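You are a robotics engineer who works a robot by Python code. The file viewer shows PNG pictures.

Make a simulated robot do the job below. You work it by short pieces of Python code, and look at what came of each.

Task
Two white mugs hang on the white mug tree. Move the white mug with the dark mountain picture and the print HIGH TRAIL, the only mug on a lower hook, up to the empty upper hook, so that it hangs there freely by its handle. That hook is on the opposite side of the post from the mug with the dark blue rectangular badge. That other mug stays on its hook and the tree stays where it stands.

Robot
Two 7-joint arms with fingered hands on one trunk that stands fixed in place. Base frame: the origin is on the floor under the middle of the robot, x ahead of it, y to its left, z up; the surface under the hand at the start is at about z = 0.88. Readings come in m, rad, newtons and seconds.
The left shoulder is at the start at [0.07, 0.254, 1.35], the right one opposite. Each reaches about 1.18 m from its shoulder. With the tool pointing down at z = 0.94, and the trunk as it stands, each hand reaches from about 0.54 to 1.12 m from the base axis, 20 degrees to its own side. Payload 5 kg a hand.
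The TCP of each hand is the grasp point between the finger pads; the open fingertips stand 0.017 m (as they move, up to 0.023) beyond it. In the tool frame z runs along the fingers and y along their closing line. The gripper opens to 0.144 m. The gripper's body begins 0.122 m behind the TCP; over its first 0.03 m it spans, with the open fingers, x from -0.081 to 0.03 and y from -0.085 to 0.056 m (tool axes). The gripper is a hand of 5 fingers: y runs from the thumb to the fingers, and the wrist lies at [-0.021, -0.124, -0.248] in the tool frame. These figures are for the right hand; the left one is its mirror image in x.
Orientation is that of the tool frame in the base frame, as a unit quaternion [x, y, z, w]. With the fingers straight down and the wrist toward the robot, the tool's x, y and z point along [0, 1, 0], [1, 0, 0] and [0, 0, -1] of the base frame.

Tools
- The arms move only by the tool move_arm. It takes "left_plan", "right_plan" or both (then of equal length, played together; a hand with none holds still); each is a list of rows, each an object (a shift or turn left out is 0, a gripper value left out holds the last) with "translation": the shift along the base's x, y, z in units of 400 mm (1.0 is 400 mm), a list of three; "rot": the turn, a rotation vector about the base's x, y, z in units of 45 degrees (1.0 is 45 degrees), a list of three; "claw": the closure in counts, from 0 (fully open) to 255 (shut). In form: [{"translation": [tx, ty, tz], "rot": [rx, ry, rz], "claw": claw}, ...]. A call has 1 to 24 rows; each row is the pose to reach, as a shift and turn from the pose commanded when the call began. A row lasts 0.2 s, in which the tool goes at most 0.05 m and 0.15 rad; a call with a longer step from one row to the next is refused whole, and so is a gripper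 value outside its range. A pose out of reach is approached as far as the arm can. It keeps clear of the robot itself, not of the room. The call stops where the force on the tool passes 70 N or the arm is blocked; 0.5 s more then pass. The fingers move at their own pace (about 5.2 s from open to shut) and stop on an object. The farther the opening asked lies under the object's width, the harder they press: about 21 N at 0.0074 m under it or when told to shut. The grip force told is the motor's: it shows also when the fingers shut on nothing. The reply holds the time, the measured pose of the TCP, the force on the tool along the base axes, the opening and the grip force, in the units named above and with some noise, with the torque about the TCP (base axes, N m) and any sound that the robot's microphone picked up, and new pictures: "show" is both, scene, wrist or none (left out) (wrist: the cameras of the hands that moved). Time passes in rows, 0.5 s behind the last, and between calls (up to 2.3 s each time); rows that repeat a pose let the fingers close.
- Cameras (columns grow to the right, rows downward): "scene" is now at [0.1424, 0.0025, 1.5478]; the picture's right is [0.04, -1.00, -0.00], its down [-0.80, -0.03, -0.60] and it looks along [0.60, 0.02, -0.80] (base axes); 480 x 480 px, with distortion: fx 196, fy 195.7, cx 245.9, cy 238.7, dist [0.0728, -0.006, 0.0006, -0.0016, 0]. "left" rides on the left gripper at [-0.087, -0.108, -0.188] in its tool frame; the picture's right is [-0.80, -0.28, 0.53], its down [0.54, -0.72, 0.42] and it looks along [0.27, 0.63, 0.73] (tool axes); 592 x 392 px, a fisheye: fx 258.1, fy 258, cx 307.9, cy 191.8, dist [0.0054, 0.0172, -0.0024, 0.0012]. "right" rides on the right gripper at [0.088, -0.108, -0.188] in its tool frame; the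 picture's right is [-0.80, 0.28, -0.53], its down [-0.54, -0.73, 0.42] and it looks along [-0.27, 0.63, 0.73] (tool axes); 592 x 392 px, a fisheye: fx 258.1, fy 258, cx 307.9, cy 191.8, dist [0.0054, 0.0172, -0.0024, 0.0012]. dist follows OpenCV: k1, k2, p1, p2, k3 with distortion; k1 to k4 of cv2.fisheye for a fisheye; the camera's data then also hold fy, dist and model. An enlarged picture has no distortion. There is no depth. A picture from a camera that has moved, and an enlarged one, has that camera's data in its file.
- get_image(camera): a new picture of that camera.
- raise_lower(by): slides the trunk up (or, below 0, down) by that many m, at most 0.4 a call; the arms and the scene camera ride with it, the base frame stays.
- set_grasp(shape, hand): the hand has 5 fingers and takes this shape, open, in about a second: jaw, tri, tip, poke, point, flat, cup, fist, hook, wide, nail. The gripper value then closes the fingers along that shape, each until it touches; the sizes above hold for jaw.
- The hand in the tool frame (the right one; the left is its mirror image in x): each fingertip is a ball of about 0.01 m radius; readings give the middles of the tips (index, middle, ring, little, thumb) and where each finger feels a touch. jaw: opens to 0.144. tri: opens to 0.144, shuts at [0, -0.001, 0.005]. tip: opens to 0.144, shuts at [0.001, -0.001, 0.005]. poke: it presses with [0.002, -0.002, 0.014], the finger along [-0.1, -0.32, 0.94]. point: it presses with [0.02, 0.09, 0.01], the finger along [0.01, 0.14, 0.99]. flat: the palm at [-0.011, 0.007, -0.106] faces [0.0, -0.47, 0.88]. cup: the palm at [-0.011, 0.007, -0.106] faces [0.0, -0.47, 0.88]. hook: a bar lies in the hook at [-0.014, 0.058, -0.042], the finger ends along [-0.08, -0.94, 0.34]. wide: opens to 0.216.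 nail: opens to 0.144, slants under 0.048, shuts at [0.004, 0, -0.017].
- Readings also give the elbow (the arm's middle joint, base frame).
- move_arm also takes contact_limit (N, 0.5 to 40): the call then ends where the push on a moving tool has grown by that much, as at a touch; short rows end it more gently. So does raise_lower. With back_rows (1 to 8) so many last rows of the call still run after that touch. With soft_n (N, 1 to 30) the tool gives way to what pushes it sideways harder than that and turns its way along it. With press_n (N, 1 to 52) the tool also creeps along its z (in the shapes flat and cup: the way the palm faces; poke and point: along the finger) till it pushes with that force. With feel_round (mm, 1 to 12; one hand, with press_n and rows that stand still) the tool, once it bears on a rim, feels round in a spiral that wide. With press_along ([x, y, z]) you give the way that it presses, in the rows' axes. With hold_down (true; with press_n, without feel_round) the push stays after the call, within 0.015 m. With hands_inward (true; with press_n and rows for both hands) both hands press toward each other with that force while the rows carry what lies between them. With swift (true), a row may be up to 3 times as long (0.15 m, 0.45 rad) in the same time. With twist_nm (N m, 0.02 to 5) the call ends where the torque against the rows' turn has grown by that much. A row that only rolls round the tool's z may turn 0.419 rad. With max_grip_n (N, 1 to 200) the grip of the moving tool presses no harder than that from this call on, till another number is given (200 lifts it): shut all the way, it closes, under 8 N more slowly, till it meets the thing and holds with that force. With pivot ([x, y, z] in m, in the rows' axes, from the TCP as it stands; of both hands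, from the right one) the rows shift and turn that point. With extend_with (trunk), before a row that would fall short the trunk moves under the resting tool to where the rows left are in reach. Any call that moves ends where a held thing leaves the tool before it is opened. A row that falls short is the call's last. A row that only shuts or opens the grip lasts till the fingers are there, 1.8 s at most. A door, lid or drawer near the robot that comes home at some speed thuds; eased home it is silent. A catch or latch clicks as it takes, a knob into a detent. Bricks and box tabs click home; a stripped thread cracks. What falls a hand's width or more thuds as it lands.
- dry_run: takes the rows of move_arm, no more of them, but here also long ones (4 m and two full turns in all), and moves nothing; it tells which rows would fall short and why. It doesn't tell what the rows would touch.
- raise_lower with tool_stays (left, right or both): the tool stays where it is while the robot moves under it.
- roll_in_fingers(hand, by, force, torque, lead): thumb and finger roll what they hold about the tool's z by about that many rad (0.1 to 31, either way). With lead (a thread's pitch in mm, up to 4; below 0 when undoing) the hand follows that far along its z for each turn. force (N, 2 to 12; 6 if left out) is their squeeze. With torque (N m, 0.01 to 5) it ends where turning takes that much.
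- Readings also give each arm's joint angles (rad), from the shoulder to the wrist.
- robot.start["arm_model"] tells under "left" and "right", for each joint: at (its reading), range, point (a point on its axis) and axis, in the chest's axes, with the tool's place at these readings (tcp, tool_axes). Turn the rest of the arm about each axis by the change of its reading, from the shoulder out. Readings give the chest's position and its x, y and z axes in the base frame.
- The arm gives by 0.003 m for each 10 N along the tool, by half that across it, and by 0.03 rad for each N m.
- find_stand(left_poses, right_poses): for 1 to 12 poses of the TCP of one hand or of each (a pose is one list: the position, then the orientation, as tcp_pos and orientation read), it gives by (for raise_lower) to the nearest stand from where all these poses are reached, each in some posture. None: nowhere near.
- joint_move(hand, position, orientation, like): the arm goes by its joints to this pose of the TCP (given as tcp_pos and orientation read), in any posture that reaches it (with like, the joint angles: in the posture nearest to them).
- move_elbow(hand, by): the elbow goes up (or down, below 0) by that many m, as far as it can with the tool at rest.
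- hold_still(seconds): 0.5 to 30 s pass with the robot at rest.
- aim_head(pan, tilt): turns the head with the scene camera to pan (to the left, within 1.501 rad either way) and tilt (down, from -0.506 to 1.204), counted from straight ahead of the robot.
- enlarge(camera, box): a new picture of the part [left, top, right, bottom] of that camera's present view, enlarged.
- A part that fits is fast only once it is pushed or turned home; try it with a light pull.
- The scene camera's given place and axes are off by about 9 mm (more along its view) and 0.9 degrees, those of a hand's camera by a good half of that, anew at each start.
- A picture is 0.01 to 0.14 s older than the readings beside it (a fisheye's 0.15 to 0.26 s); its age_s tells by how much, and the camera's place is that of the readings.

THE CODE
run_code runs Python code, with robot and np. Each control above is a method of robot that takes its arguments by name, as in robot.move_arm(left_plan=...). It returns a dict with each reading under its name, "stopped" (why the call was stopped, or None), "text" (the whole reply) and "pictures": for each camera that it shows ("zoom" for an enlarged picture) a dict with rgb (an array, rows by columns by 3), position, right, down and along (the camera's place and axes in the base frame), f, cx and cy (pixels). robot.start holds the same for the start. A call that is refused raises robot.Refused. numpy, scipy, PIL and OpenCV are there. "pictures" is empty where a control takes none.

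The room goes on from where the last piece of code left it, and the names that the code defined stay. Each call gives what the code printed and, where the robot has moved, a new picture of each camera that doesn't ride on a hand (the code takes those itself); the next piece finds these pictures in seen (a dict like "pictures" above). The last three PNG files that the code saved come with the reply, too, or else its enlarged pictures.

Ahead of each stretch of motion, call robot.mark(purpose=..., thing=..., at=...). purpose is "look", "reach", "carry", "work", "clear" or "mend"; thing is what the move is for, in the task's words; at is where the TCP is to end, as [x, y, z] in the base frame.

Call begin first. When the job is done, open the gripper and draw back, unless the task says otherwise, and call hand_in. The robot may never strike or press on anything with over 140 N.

Request:
begin()

```text
The code runs in /workdir/runs/start0.
time: 0.0
left_tcp_pos: [0.7876, 0.2715, 1.2505]
left_orientation: [0.707, 0.708, -0.001, 0.0]
left_wrist_force: [0.7, -0.2, 0.2]
left_wrist_torque: [0.02, 0.0, 0.03]
left_finger_gap: 0.1434
left_grip_force: 0.0
left_shape: jaw
left_fingertips: [[-0.0094, 0.0806, 0.0047], [0.015, 0.082, 0.0055], [0.0392, 0.0828, 0.0], [0.0608, 0.08, -0.0266], [-0.0001, -0.0831, 0.0024]]
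left_joint angles: [1.007, 0.417, -0.29, 1.827, 0.539, -2.023, 0.405]
left_elbow: [0.4528, 0.4325, 1.1484]
right_tcp_pos: [0.7816, -0.2865, 1.3219]
right_orientation: [0.706, 0.708, 0.0, -0.001]
right_wrist_force: [-0.1, 0.1, 0.2]
right_wrist_torque: [-0.01, 0.01, 0.01]
right_finger_gap: 0.1437
right_grip_force: 0.0
right_shape: jaw
right_fingertips: [[0.0091, 0.0808, 0.0054], [-0.016, 0.0825, 0.0056], [-0.0395, 0.0821, -0.0001], [-0.0603, 0.0797, -0.0262], [-0.0004, -0.0832, 0.0027]]
right_joint angles: [1.257, 0.658, -0.571, 1.777, 0.888, -1.915, 0.614]
right_elbow: [0.442, -0.5216, 1.26]
trunk travel left (down, up): [-0.448, 0.492]
chest position: [0.0082, -0.0007, 1.3492]
chest axes: [[1.0, 0.0004, -0.0064], [-0.0004, 1.0, 0.0003], [0.0064, -0.0003, 1.0]]
head pan, tilt: [0.035, 0.916]
at 0 s; pictures: scene
```

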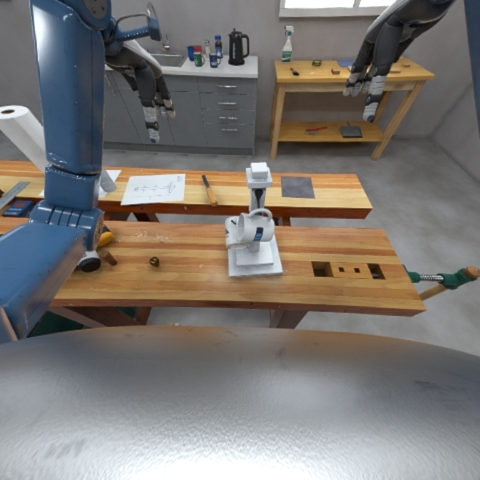

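```python
import numpy as np, cv2
from PIL import Image
print(robot.start.keys())
print(robot.start['pictures']['scene'].keys())
r=robot.enlarge(camera='scene', box=[200,150,310,290])
z=r['pictures']['zoom']
print({k:v for k,v in z.items() if k!='rgb'}, z['rgb'].shape)
Image.fromarray(z['rgb']).save('z0.png')
Z0=z
L0=robot.get_image(camera='left')['pictures']['left']
R0=robot.get_image(camera='right')['pictures']['right']
Image.fromarray(L0['rgb']).save('l0.png');Image.fromarray(R0['rgb']).save('r0.png')
print({k:v for k,v in L0.items() if k!='rgb'})
print({k:v for k,v in R0.items() if k!='rgb'})
print(robot.start['arm_model'])
```

```text
dict_keys(['stopped', 'text', 'time', 'left_tcp_pos', 'left_orientation', 'left_wrist_force', 'left_wrist_torque', 'left_finger_gap', 'left_grip_force', 'left_shape', 'left_fingertips', 'left_joint angles', 'left_elbow', 'right_tcp_pos', 'right_orientation', 'right_wrist_force', 'right_wrist_torque', 'right_finger_gap', 'right_grip_force', 'right_shape', 'right_fingertips', 'right_joint angles', 'right_elbow', 'trunk travel left (down, up)', 'chest position', 'chest axes', 'head pan, tilt', 'pictures', 'arm_model'])
dict_keys(['position', 'right', 'down', 'along', 'f', 'cx', 'cy', 'fy', 'dist', 'model', 'age_s', 'rgb'])
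{'position': array([0.1424, 0.0025, 1.5478]), 'right': array([ 3.590e-02, -9.994e-01, -5.000e-04]), 'down': array([-0.7967, -0.0283, -0.6037]), 'along': array([ 0.6033,  0.0221, -0.7972]), 'f': 678.2, 'cx': 208.7, 'cy': 303.1, 'age_s': 0.033} (480, 480, 3)
{'position': array([0.6805, 0.1826, 1.44  ]), 'right': array([-0.284 , -0.7955, -0.5352]), 'down': array([-0.7266,  0.5428, -0.4211]), 'along': array([ 0.6256,  0.2692, -0.7322]), 'f': 258.1, 'cx': 307.9, 'cy': 191.8, 'fy': 258.0, 'dist': array([ 0.0054,  0.0172, -0.0024,  0.0012]), 'model': 'fisheye', 'age_s': 0.233}
{'position': array([ 0.6757, -0.1981,  1.5096]), 'right': array([ 0.2872, -0.7954,  0.5338]), 'down': array([-0.7256, -0.5444, -0.421 ]), 'along': array([ 0.6254, -0.2664, -0.7334]), 'f': 258.1, 'cx': 307.9, 'cy': 191.8, 'fy': 258.0, 'dist': array([ 0.0054,  0.0172, -0.0024,  0.0012]), 'model': 'fisheye', 'age_s': 0.198}
{'left': {'at': [1.00636, 0.41644, -0.28885, 1.82788, 0.53931, -2.02214, 0.40527], 'range': [[-1.15192, 2.96706], [-0.40143, 2.56563], [-2.56563, 2.56563], [0.03491, 2.51327], [-2.86234, 2.86234], [-2.00713, 2.00713], [-3.00197, 3.00197]], 'point': [[0.0613, 0.1721, 0.0008], [0.0613, 0.2541, 0.0008], [0.1702, 0.3109, -0.0672], [0.4457, 0.4342, -0.1995], [0.5311, 0.3966, -0.0916], [0.6451, 0.2924, 0.1582], [0.6788, 0.2925, 0.1147]], 'axis': [[0.0, -1.0, 0.0003], [0.5295, 0.0003, 0.8483], [-0.7758, -0.4043, 0.4844], [0.178, -0.8768, -0.4467], [-0.3881, 0.3546, -0.8507], [-0.3116, -0.9192, -0.241], [-0.6112, -0.0003, 0.7914]], 'slides': [False, False, False, False, False, False, False], 'tcp': [0.7724, 0.2712, -0.0885], 'tool_axes': [[-0.0005, 1.0, 0.0], [0.9999, 0.0005, 0.0119], [0.0119, 0.0, -0.9999]]}, 'right': {'at': [1.25734, 0.65799, -0.57055, 1.77727, 0.8882, -1.91445, 0.61453], 'range':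 [[-1.15192, 2.96706], [-0.40143, 2.56563], [-2.56563, 2.56563], [0.03491, 2.51327], [-2.86234, 2.86234], [-2.00713, 2.00713], [-3.00197, 3.00197]], 'point': [[0.0613, -0.1713, 0.0009], [0.0613, -0.2533, 0.0009], [0.1672, -0.3392, -0.0326], [0.4343, -0.5245, -0.0862], [0.52, -0.4673, 0.0124], [0.6383, -0.3075, 0.2287], [0.6719, -0.3075, 0.1852]], 'axis': [[0.0, -1.0, 0.0003], [-0.3023, -0.0003, -0.9532], [0.7542, -0.6115, -0.239], [-0.3273, -0.6657, 0.6706], [0.4025, 0.5438, 0.7364], [0.4569, -0.8164, 0.3532], [0.6112, -0.0004, -0.7915]], 'slides': [False, False, False, False, False, False, False], 'tcp': [0.7655, -0.2864, -0.0181], 'tool_axes': [[-0.0006, 1.0, -0.0009], [0.9999, 0.0006, 0.0118], [0.0118, -0.0009, -0.9999]]}}
at 0 s; pictures: z0.png, l0.png, r0.png
```

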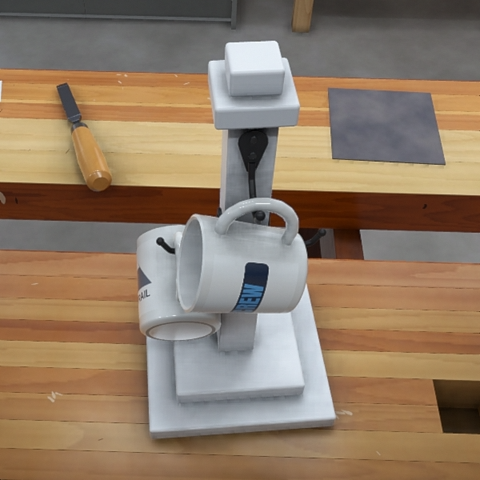

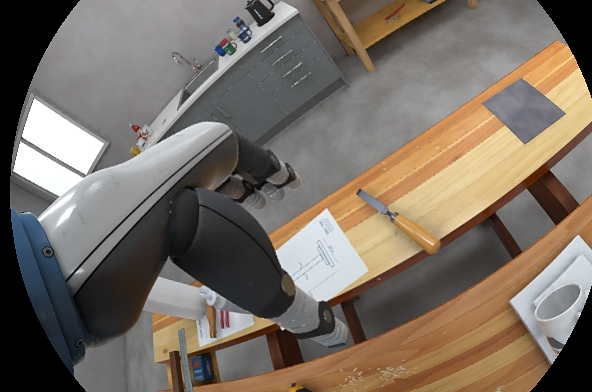

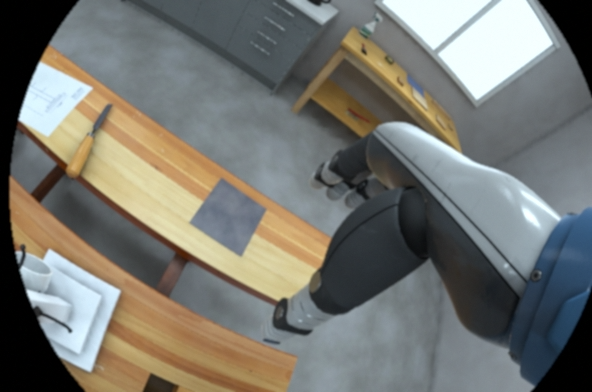

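```python
def save(p,name,scale=1):
    im=Image.fromarray(p['rgb'])
    if scale!=1: im=im.resize((int(im.width*scale),int(im.height*scale)),Image.LANCZOS)
    im.save(name)
def info(p): print({k:v for k,v in p.items() if k!='rgb'}, p['rgb'].shape)
Z1=robot.enlarge(camera='scene', box=[220,200,285,265])['pictures']['zoom']; save(Z1,'z1.png',2); info(Z1)
ZL=robot.enlarge(camera='left', box=[480,220,592,380])['pictures']['zoom']; save(ZL,'zl.png',1.5); info(ZL)
ZR=robot.enlarge(camera='right', box=[0,230,140,390])['pictures']['zoom']; save(ZR,'zr.png',1.5); info(ZR)
```

```text
{'position': array([0.1424, 0.0025, 1.5478]), 'right': array([ 3.590e-02, -9.994e-01, -5.000e-04]), 'down': array([-0.7967, -0.0283, -0.6037]), 'along': array([ 0.6033,  0.0221, -0.7972]), 'f': 1449.3, 'cx': 191.3, 'cy': 285.7, 'age_s': 0.033} (480, 480, 3)
{'position': array([0.6805, 0.1826, 1.44  ]), 'right': array([-0.284 , -0.7955, -0.5352]), 'down': array([-0.7266,  0.5428, -0.4211]), 'along': array([ 0.6256,  0.2692, -0.7322]), 'f': 293.6, 'cx': -38.0, 'cy': -38.0, 'age_s': 0.233} (592, 592, 3)
{'position': array([ 0.6757, -0.1981,  1.5096]), 'right': array([ 0.2872, -0.7954,  0.5338]), 'down': array([-0.7256, -0.5444, -0.421 ]), 'along': array([ 0.6254, -0.2664, -0.7334]), 'f': 300.4, 'cx': 644.0, 'cy': -52.3, 'age_s': 0.198} (592, 592, 3)
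at 0 s; pictures: z1.png, zl.png, zr.png
```

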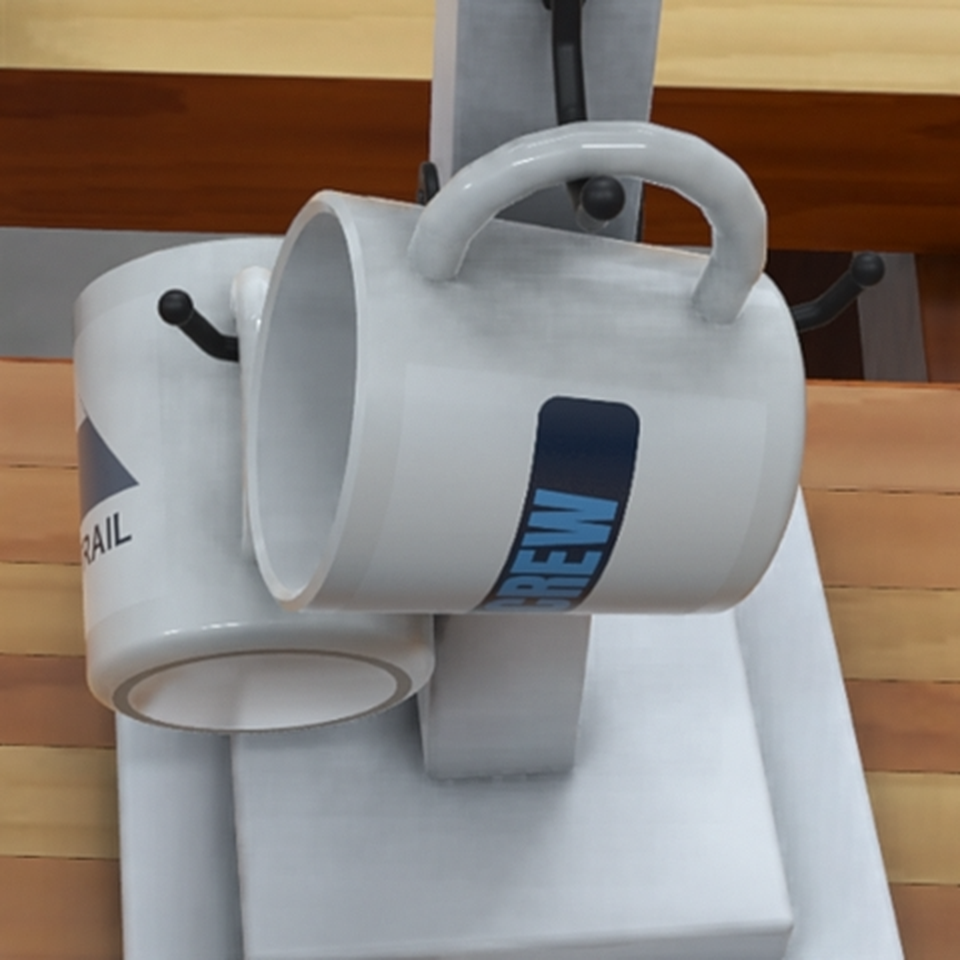

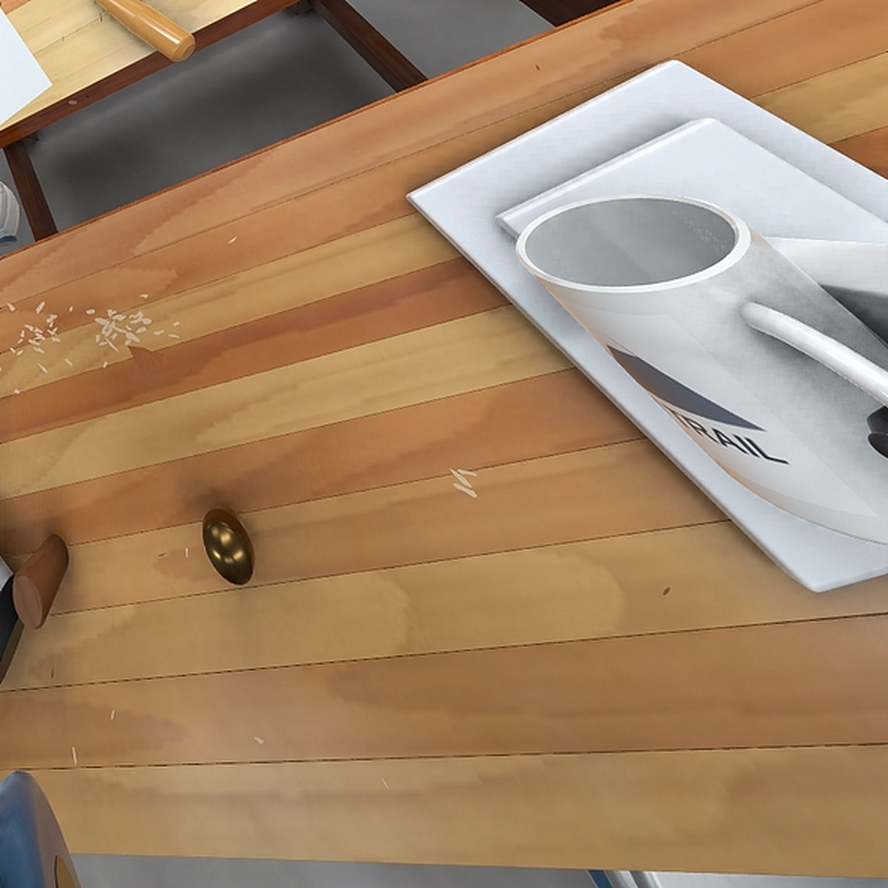

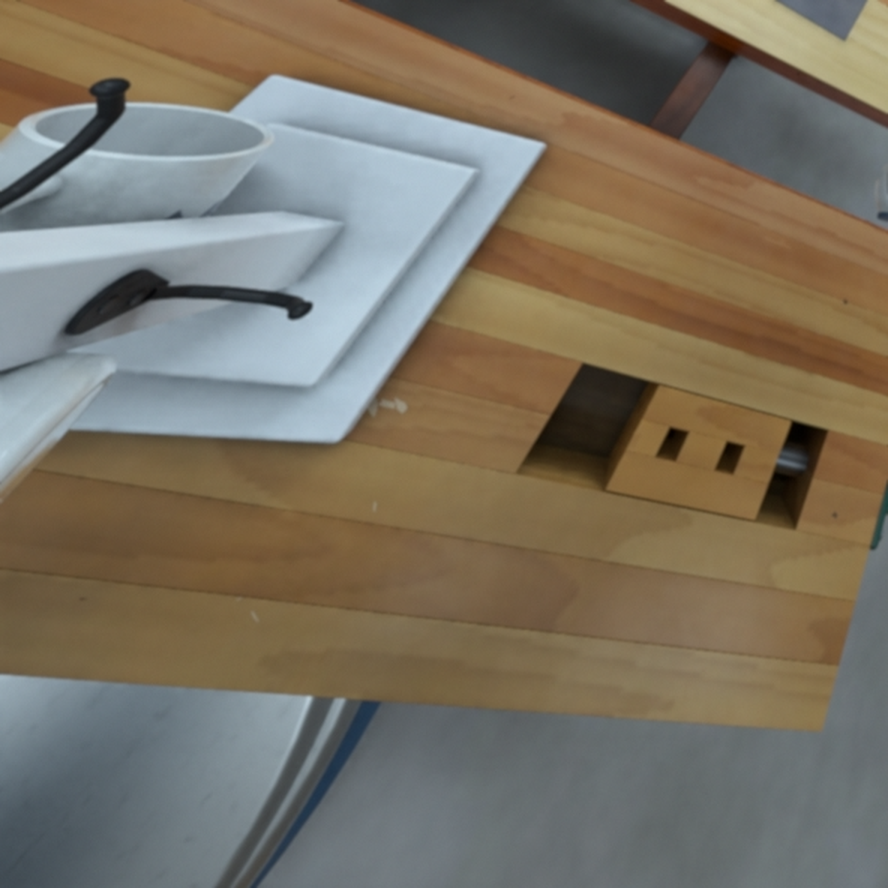

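```python
from scipy.spatial.transform import Rotation as Rot
from scipy.optimize import least_squares
np.set_printoptions(precision=4,suppress=True)
def camR(p):
    M=np.array([p['right'],p['down'],p['along']],float).T
    u,s,vt=np.linalg.svd(M); return u@vt
def ray(p,uv,s=1):
    u=(uv[0]+0.5)/s-0.5; v=(uv[1]+0.5)/s-0.5
    m=p.get('model')
    K=np.array([[p['f'],0,p['cx']],[0,p.get('fy',p['f']),p['cy']],[0,0,1.]])
    if m=='fisheye':
        xd=np.array([(u-K[0,2])/K[0,0],(v-K[1,2])/K[1,1]]); td=np.linalg.norm(xd); k=p['dist']; t=td
        for i in range(20): t=td/(1+k[0]*t**2+k[1]*t**4+k[2]*t**6+k[3]*t**8)
        d=np.r_[np.sin(t)*xd/max(td,1e-9),np.cos(t)]
    elif 'dist' in p:
        x=cv2.undistortPoints(np.array([[[u,v]]],float),K,np.array(p['dist'],float))[0,0]; d=np.r_[x,1]
    else: d=np.array([(u-p['cx'])/p['f'],(v-p['cy'])/p['f'],1])
    d=camR(p)@d
    return np.array(p['position'],float), d/np.linalg.norm(d)
def proj(p,X,s=1):
    X=np.atleast_2d(X); c=(X-np.array(p['position']))@camR(p)
    m=p.get('model'); fy=p.get('fy',p['f'])
    if m=='fisheye':
        r=np.hypot(c[:,0],c[:,1]); t=np.arctan2(r,c[:,2]); k=p['dist']
        td=t*(1+k[0]*t**2+k[1]*t**4+k[2]*t**6+k[3]*t**8); x=c[:,:2]*(td/np.maximum(r,1e-9))[:,None]
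    elif 'dist' in p:
        x=cv2.projectPoints(c.reshape(-1,1,3),np.zeros(3),np.zeros(3),np.eye(3),np.array(p['dist'],float))[0][:,0]
    else: x=c[:,:2]/c[:,2:3]
    uv=np.c_[x[:,0]*p['f']+p['cx'],x[:,1]*fy+p['cy']]
    return (uv+0.5)*s-0.5
def tri(rays):
    A=np.zeros((3,3));b=np.zeros(3)
    for o,d in rays:
        P=np.eye(3)-np.outer(d,d);A+=P;b+=P@o
    X=np.linalg.solve(A,b)
    return X,[round(float(np.linalg.norm(np.cross(X-o,d))),4) for o,d in rays]
def onz(r,z): o,d=r; return o+d*(z-o[2])/d[2]
print('NL',tri([ray(Z0,(150,432)),ray(ZL,(815,590),1.5)]))
print('NR',tri([ray(Z0,(335,420)),ray(ZR,(340,441),1.5)]))
print('FL',tri([ray(ZL,(408,195),1.5),ray(ZR,(273,74),1.5)]))
print('FR',tri([ray(ZL,(674,60),1.5),ray(ZR,(545,144),1.5)]))
print('FR2',tri([ray(ZL,(710,118),1.5),ray(ZR,(477,170),1.5)]))
print('NR2',tri([ray(Z0,(304,388)),ray(ZR,(312,385),1.5)]))
print('right tip',tri([ray(Z1,(867,269),2),ray(ZR,(300,308),1.5)]))
```

```text
NL (array([0.4582, 0.0727, 0.9079]), [0.0024, 0.0024])
NR (array([ 0.4851, -0.1259,  0.8907]), [0.0056, 0.0056])
FL (array([0.6505, 0.0882, 0.8819]), [0.0025, 0.0025])
FR (array([ 0.6718, -0.1076,  0.886 ]), [0.0036, 0.0036])
FR2 (array([ 0.6382, -0.0812,  0.9035]), [0.0038, 0.0038])
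NR2 (array([ 0.5116, -0.0915,  0.9107]), [0.0054, 0.0054])
right tip (array([ 0.5812, -0.0923,  1.0801]), [0.005, 0.005])
at 0 s; pictures: none, as the robot has not moved
```

```python
Z2=robot.enlarge(camera='scene', box=[225,155,295,225])['pictures']['zoom']; save(Z2,'z2.png',2); info(Z2)
Z3=robot.enlarge(camera='scene', box=[220,215,290,285])['pictures']['zoom']; save(Z3,'z3.png',2); info(Z3)
ZR2=robot.enlarge(camera='right', box=[0,235,80,345])['pictures']['zoom']; save(ZR2,'zr2.png',2); info(ZR2)
```

```text
{'position': array([0.1424, 0.0025, 1.5478]), 'right': array([ 0.0359, -0.9994, -0.0005]), 'down': array([-0.7967, -0.0283, -0.6037]), 'along': array([ 0.6033,  0.0221, -0.7972]), 'f': 1348.9, 'cx': 143.3, 'cy': 571.8, 'age_s': 0.033} (480, 480, 3)
{'position': array([0.1424, 0.0025, 1.5478]), 'right': array([ 0.0359, -0.9994, -0.0005]), 'down': array([-0.7967, -0.0283, -0.6037]), 'along': array([ 0.6033,  0.0221, -0.7972]), 'f': 1346.0, 'cx': 177.4, 'cy': 162.7, 'age_s': 0.033} (480, 480, 3)
{'position': array([ 0.6757, -0.1981,  1.5096]), 'right': array([ 0.2872, -0.7954,  0.5338]), 'down': array([-0.7256, -0.5444, -0.421 ]), 'along': array([ 0.6254, -0.2664, -0.7334]), 'f': 308.9, 'cx': 662.3, 'cy': -70.6, 'age_s': 0.198} (592, 592, 3)
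at 0 s; pictures: z2.png, z3.png, zr2.png
```

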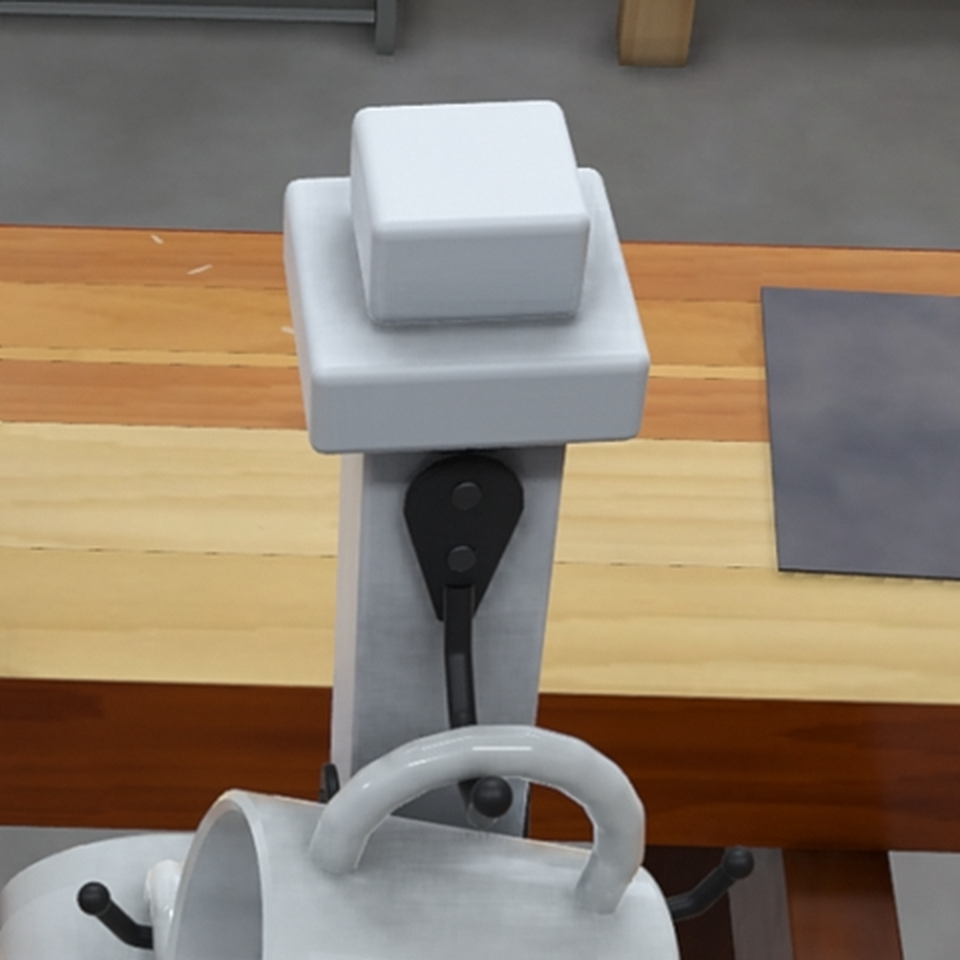

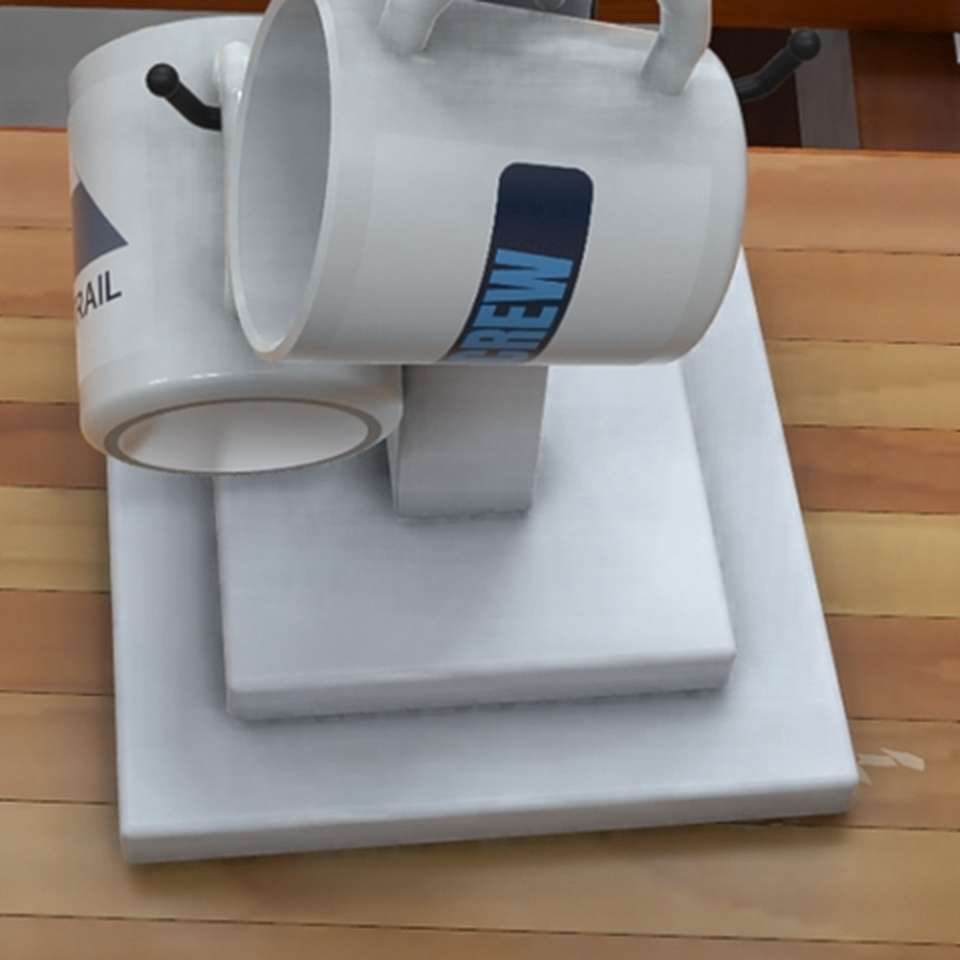

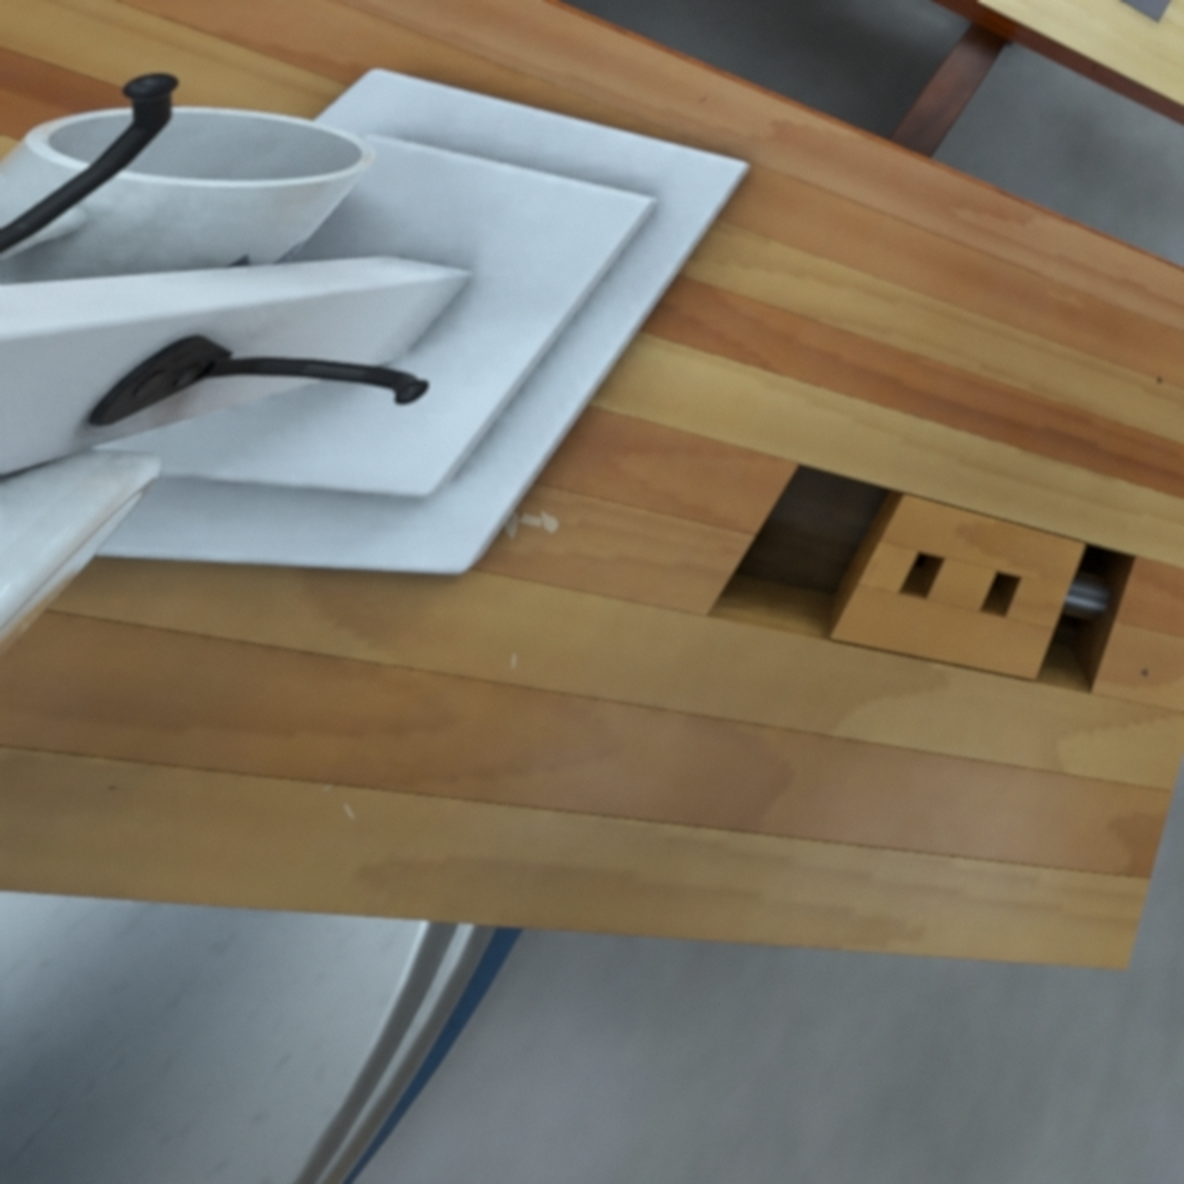

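```python
Z4=robot.enlarge(camera='scene', box=[115,75,195,155])['pictures']['zoom']
Z5=robot.enlarge(camera='scene', box=[325,55,405,135])['pictures']['zoom']
S=robot.start
def tips(r,h):
    R=Rot.from_quat(r[h+'_orientation']).as_matrix()
    return np.array(r[h+'_tcp_pos'])+np.array(r[h+'_fingertips'])@R.T
def draw(p,name,s=2,pts=None,lines=None,rad=None):
    im=np.array(Image.fromarray(p['rgb']).resize((int(p['rgb'].shape[1]*s),int(p['rgb'].shape[0]*s)),Image.LANCZOS))
    if pts is not None:
        for X,uv in zip(pts,proj(p,pts,s)):
            if np.abs(uv).max()>1e4: continue
            rr=3 if rad is None else rad*p['f']*s/((X-p['position'])@p['along'])
            cv2.circle(im,(int(uv[0]*16),int(uv[1]*16)),int(rr*16),(255,0,0),1,cv2.LINE_AA,4)
    if lines is not None:
        for L in lines:
            uv=proj(p,L,s)
            if np.abs(uv).max()>3e4: continue
            cv2.polylines(im,[(uv*16).astype(np.int32)],False,(255,0,0),1,cv2.LINE_AA,4)
    Image.fromarray(im).save(name)
draw(Z4,'z4.png',2,tips(S,'left'),rad=0.01)
draw(Z5,'z5.png',2,tips(S,'right'),rad=0.01)
ZL2=robot.enlarge(camera='left', box=[180,140,400,360])['pictures']['zoom']
draw(ZL2,'zl2.png',2,tips(S,'left'),rad=0.01)
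```

```text
at 0 s; pictures: z4.png, z5.png, zl2.png
```

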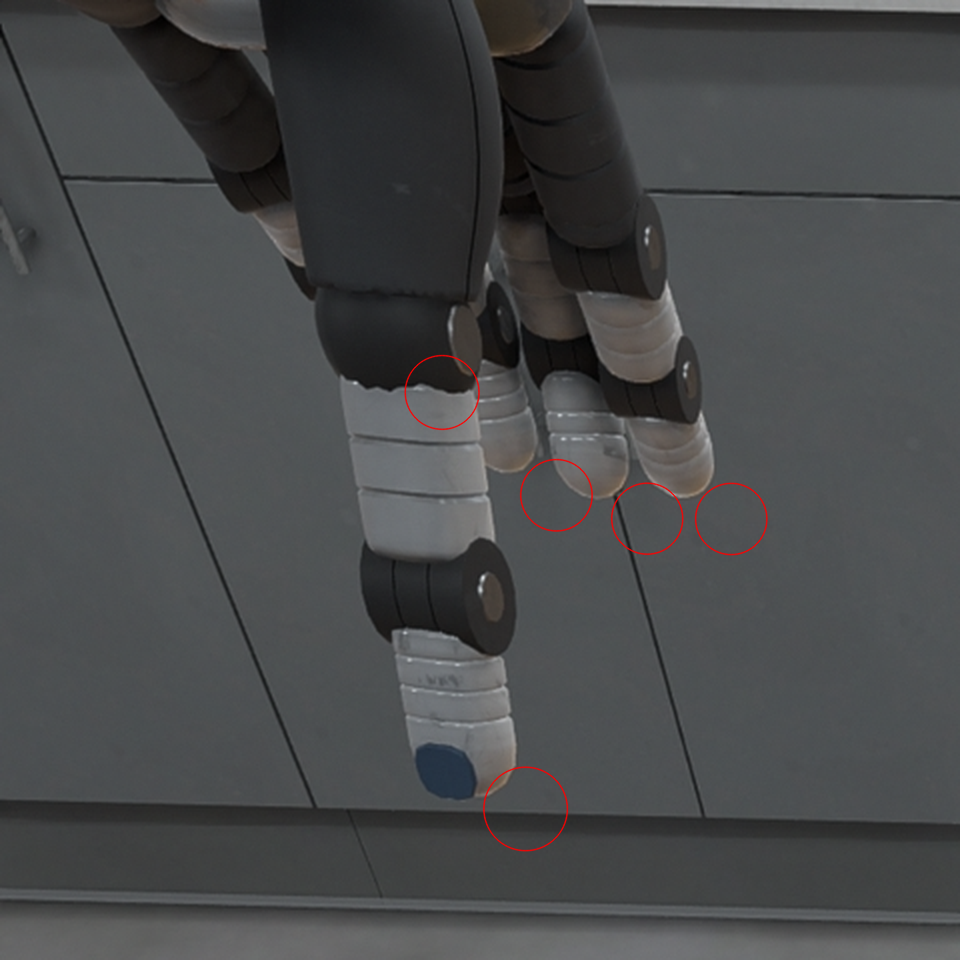

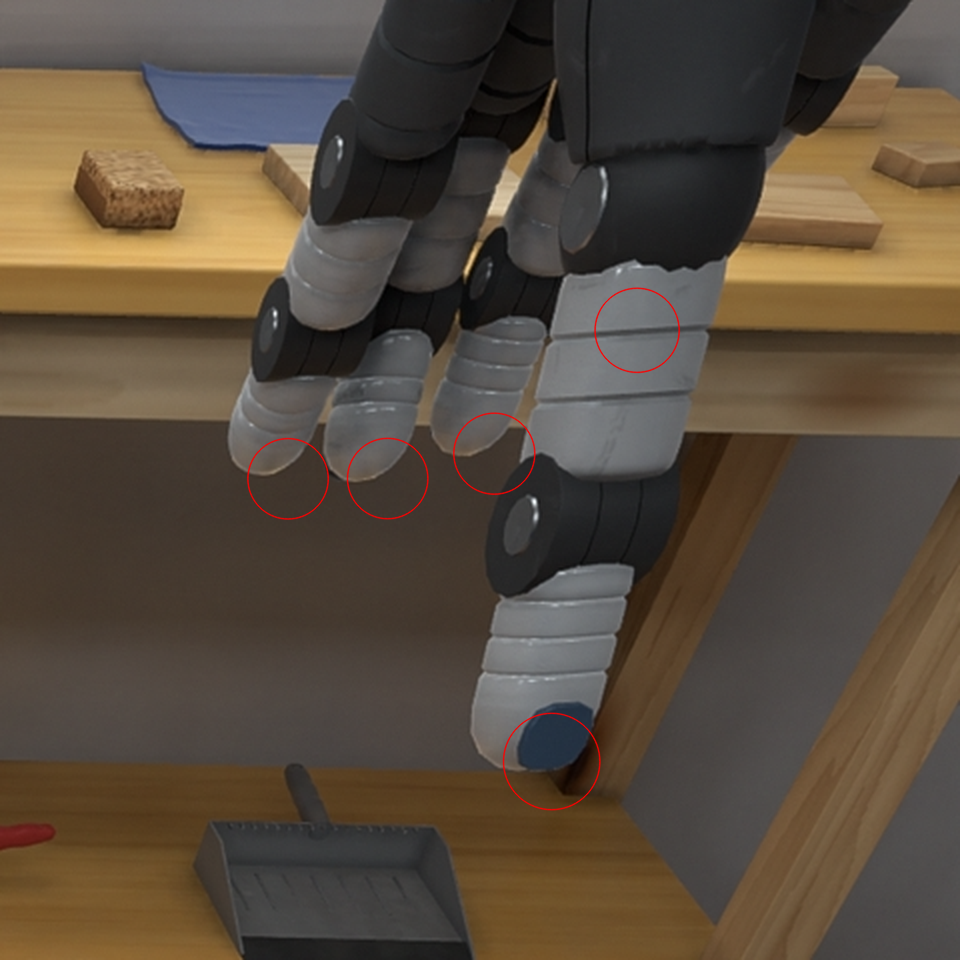

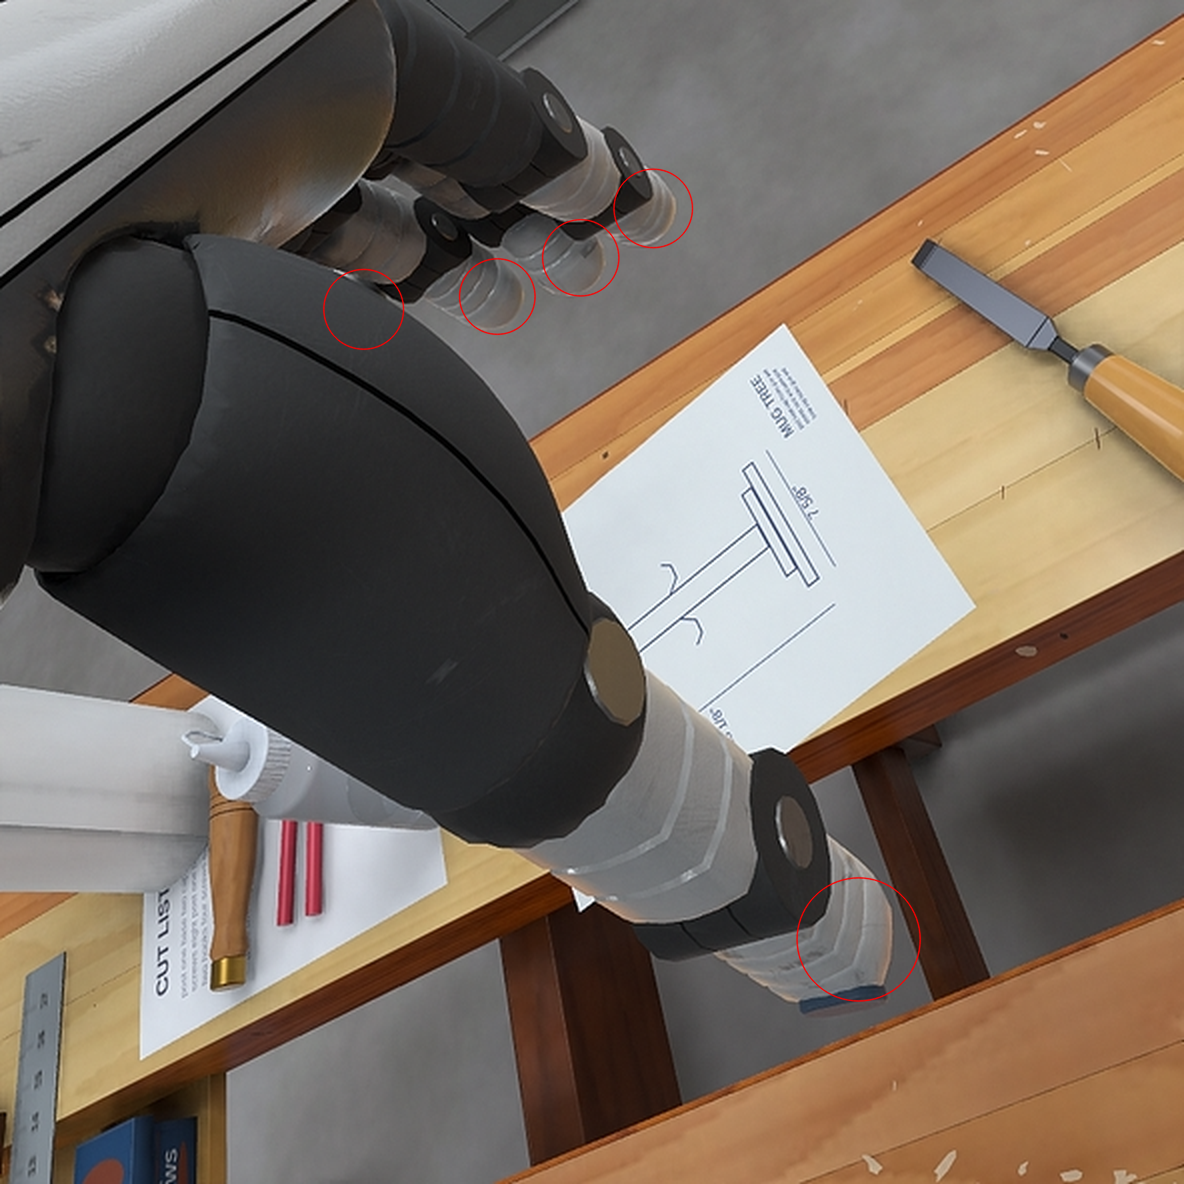

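```python
def ortho(pics,z=0.88,x0=0.35,x1=1.15,y0=-0.6,y1=0.6,res=0.001):
    xs=np.arange(x1,x0,-res); ys=np.arange(y1,y0,-res)
    X,Y=np.meshgrid(xs,ys,indexing='ij'); P=np.c_[X.ravel(),Y.ravel(),np.full(X.size,z)]
    out=np.zeros(X.shape+(3,),np.uint8)
    for p in pics:
        uv=proj(p,P).astype(np.float32); h,w=p['rgb'].shape[:2]
        ok=((uv[:,0]>1)&(uv[:,0]<w-2)&(uv[:,1]>1)&(uv[:,1]<h-2)&((P-p['position'])@p['along']>0)).reshape(X.shape)
        im=cv2.remap(p['rgb'],uv[:,0].reshape(X.shape),uv[:,1].reshape(X.shape),cv2.INTER_LINEAR)
        out[ok]=im[ok]
    return out,xs,ys
ez=lambda c,b: robot.enlarge(camera=c,box=[int(round(v)) for v in b])['pictures']['zoom']
PS=[ez('scene',[x,y,x+100,y+100]) for x in (100,195,290) for y in (160,215)]
PL=[ez('left',b) for b in ([280,170,450,340],[440,50,590,200],[330,270,460,392],[440,230,592,392])]
PR=[ez('right',b) for b in ([10,50,150,190],[170,150,300,280],[0,230,140,390],[100,270,230,392])]
OS,xs,ys=ortho(PS);OL,_,_=ortho(PL);OR_,_,_=ortho(PR)
Image.fromarray(OS).save('os.png');Image.fromarray(OL).save('ol.png');Image.fromarray(OR_).save('or.png')
```

```text
at 0 s; pictures: os.png, ol.png, or.png
```

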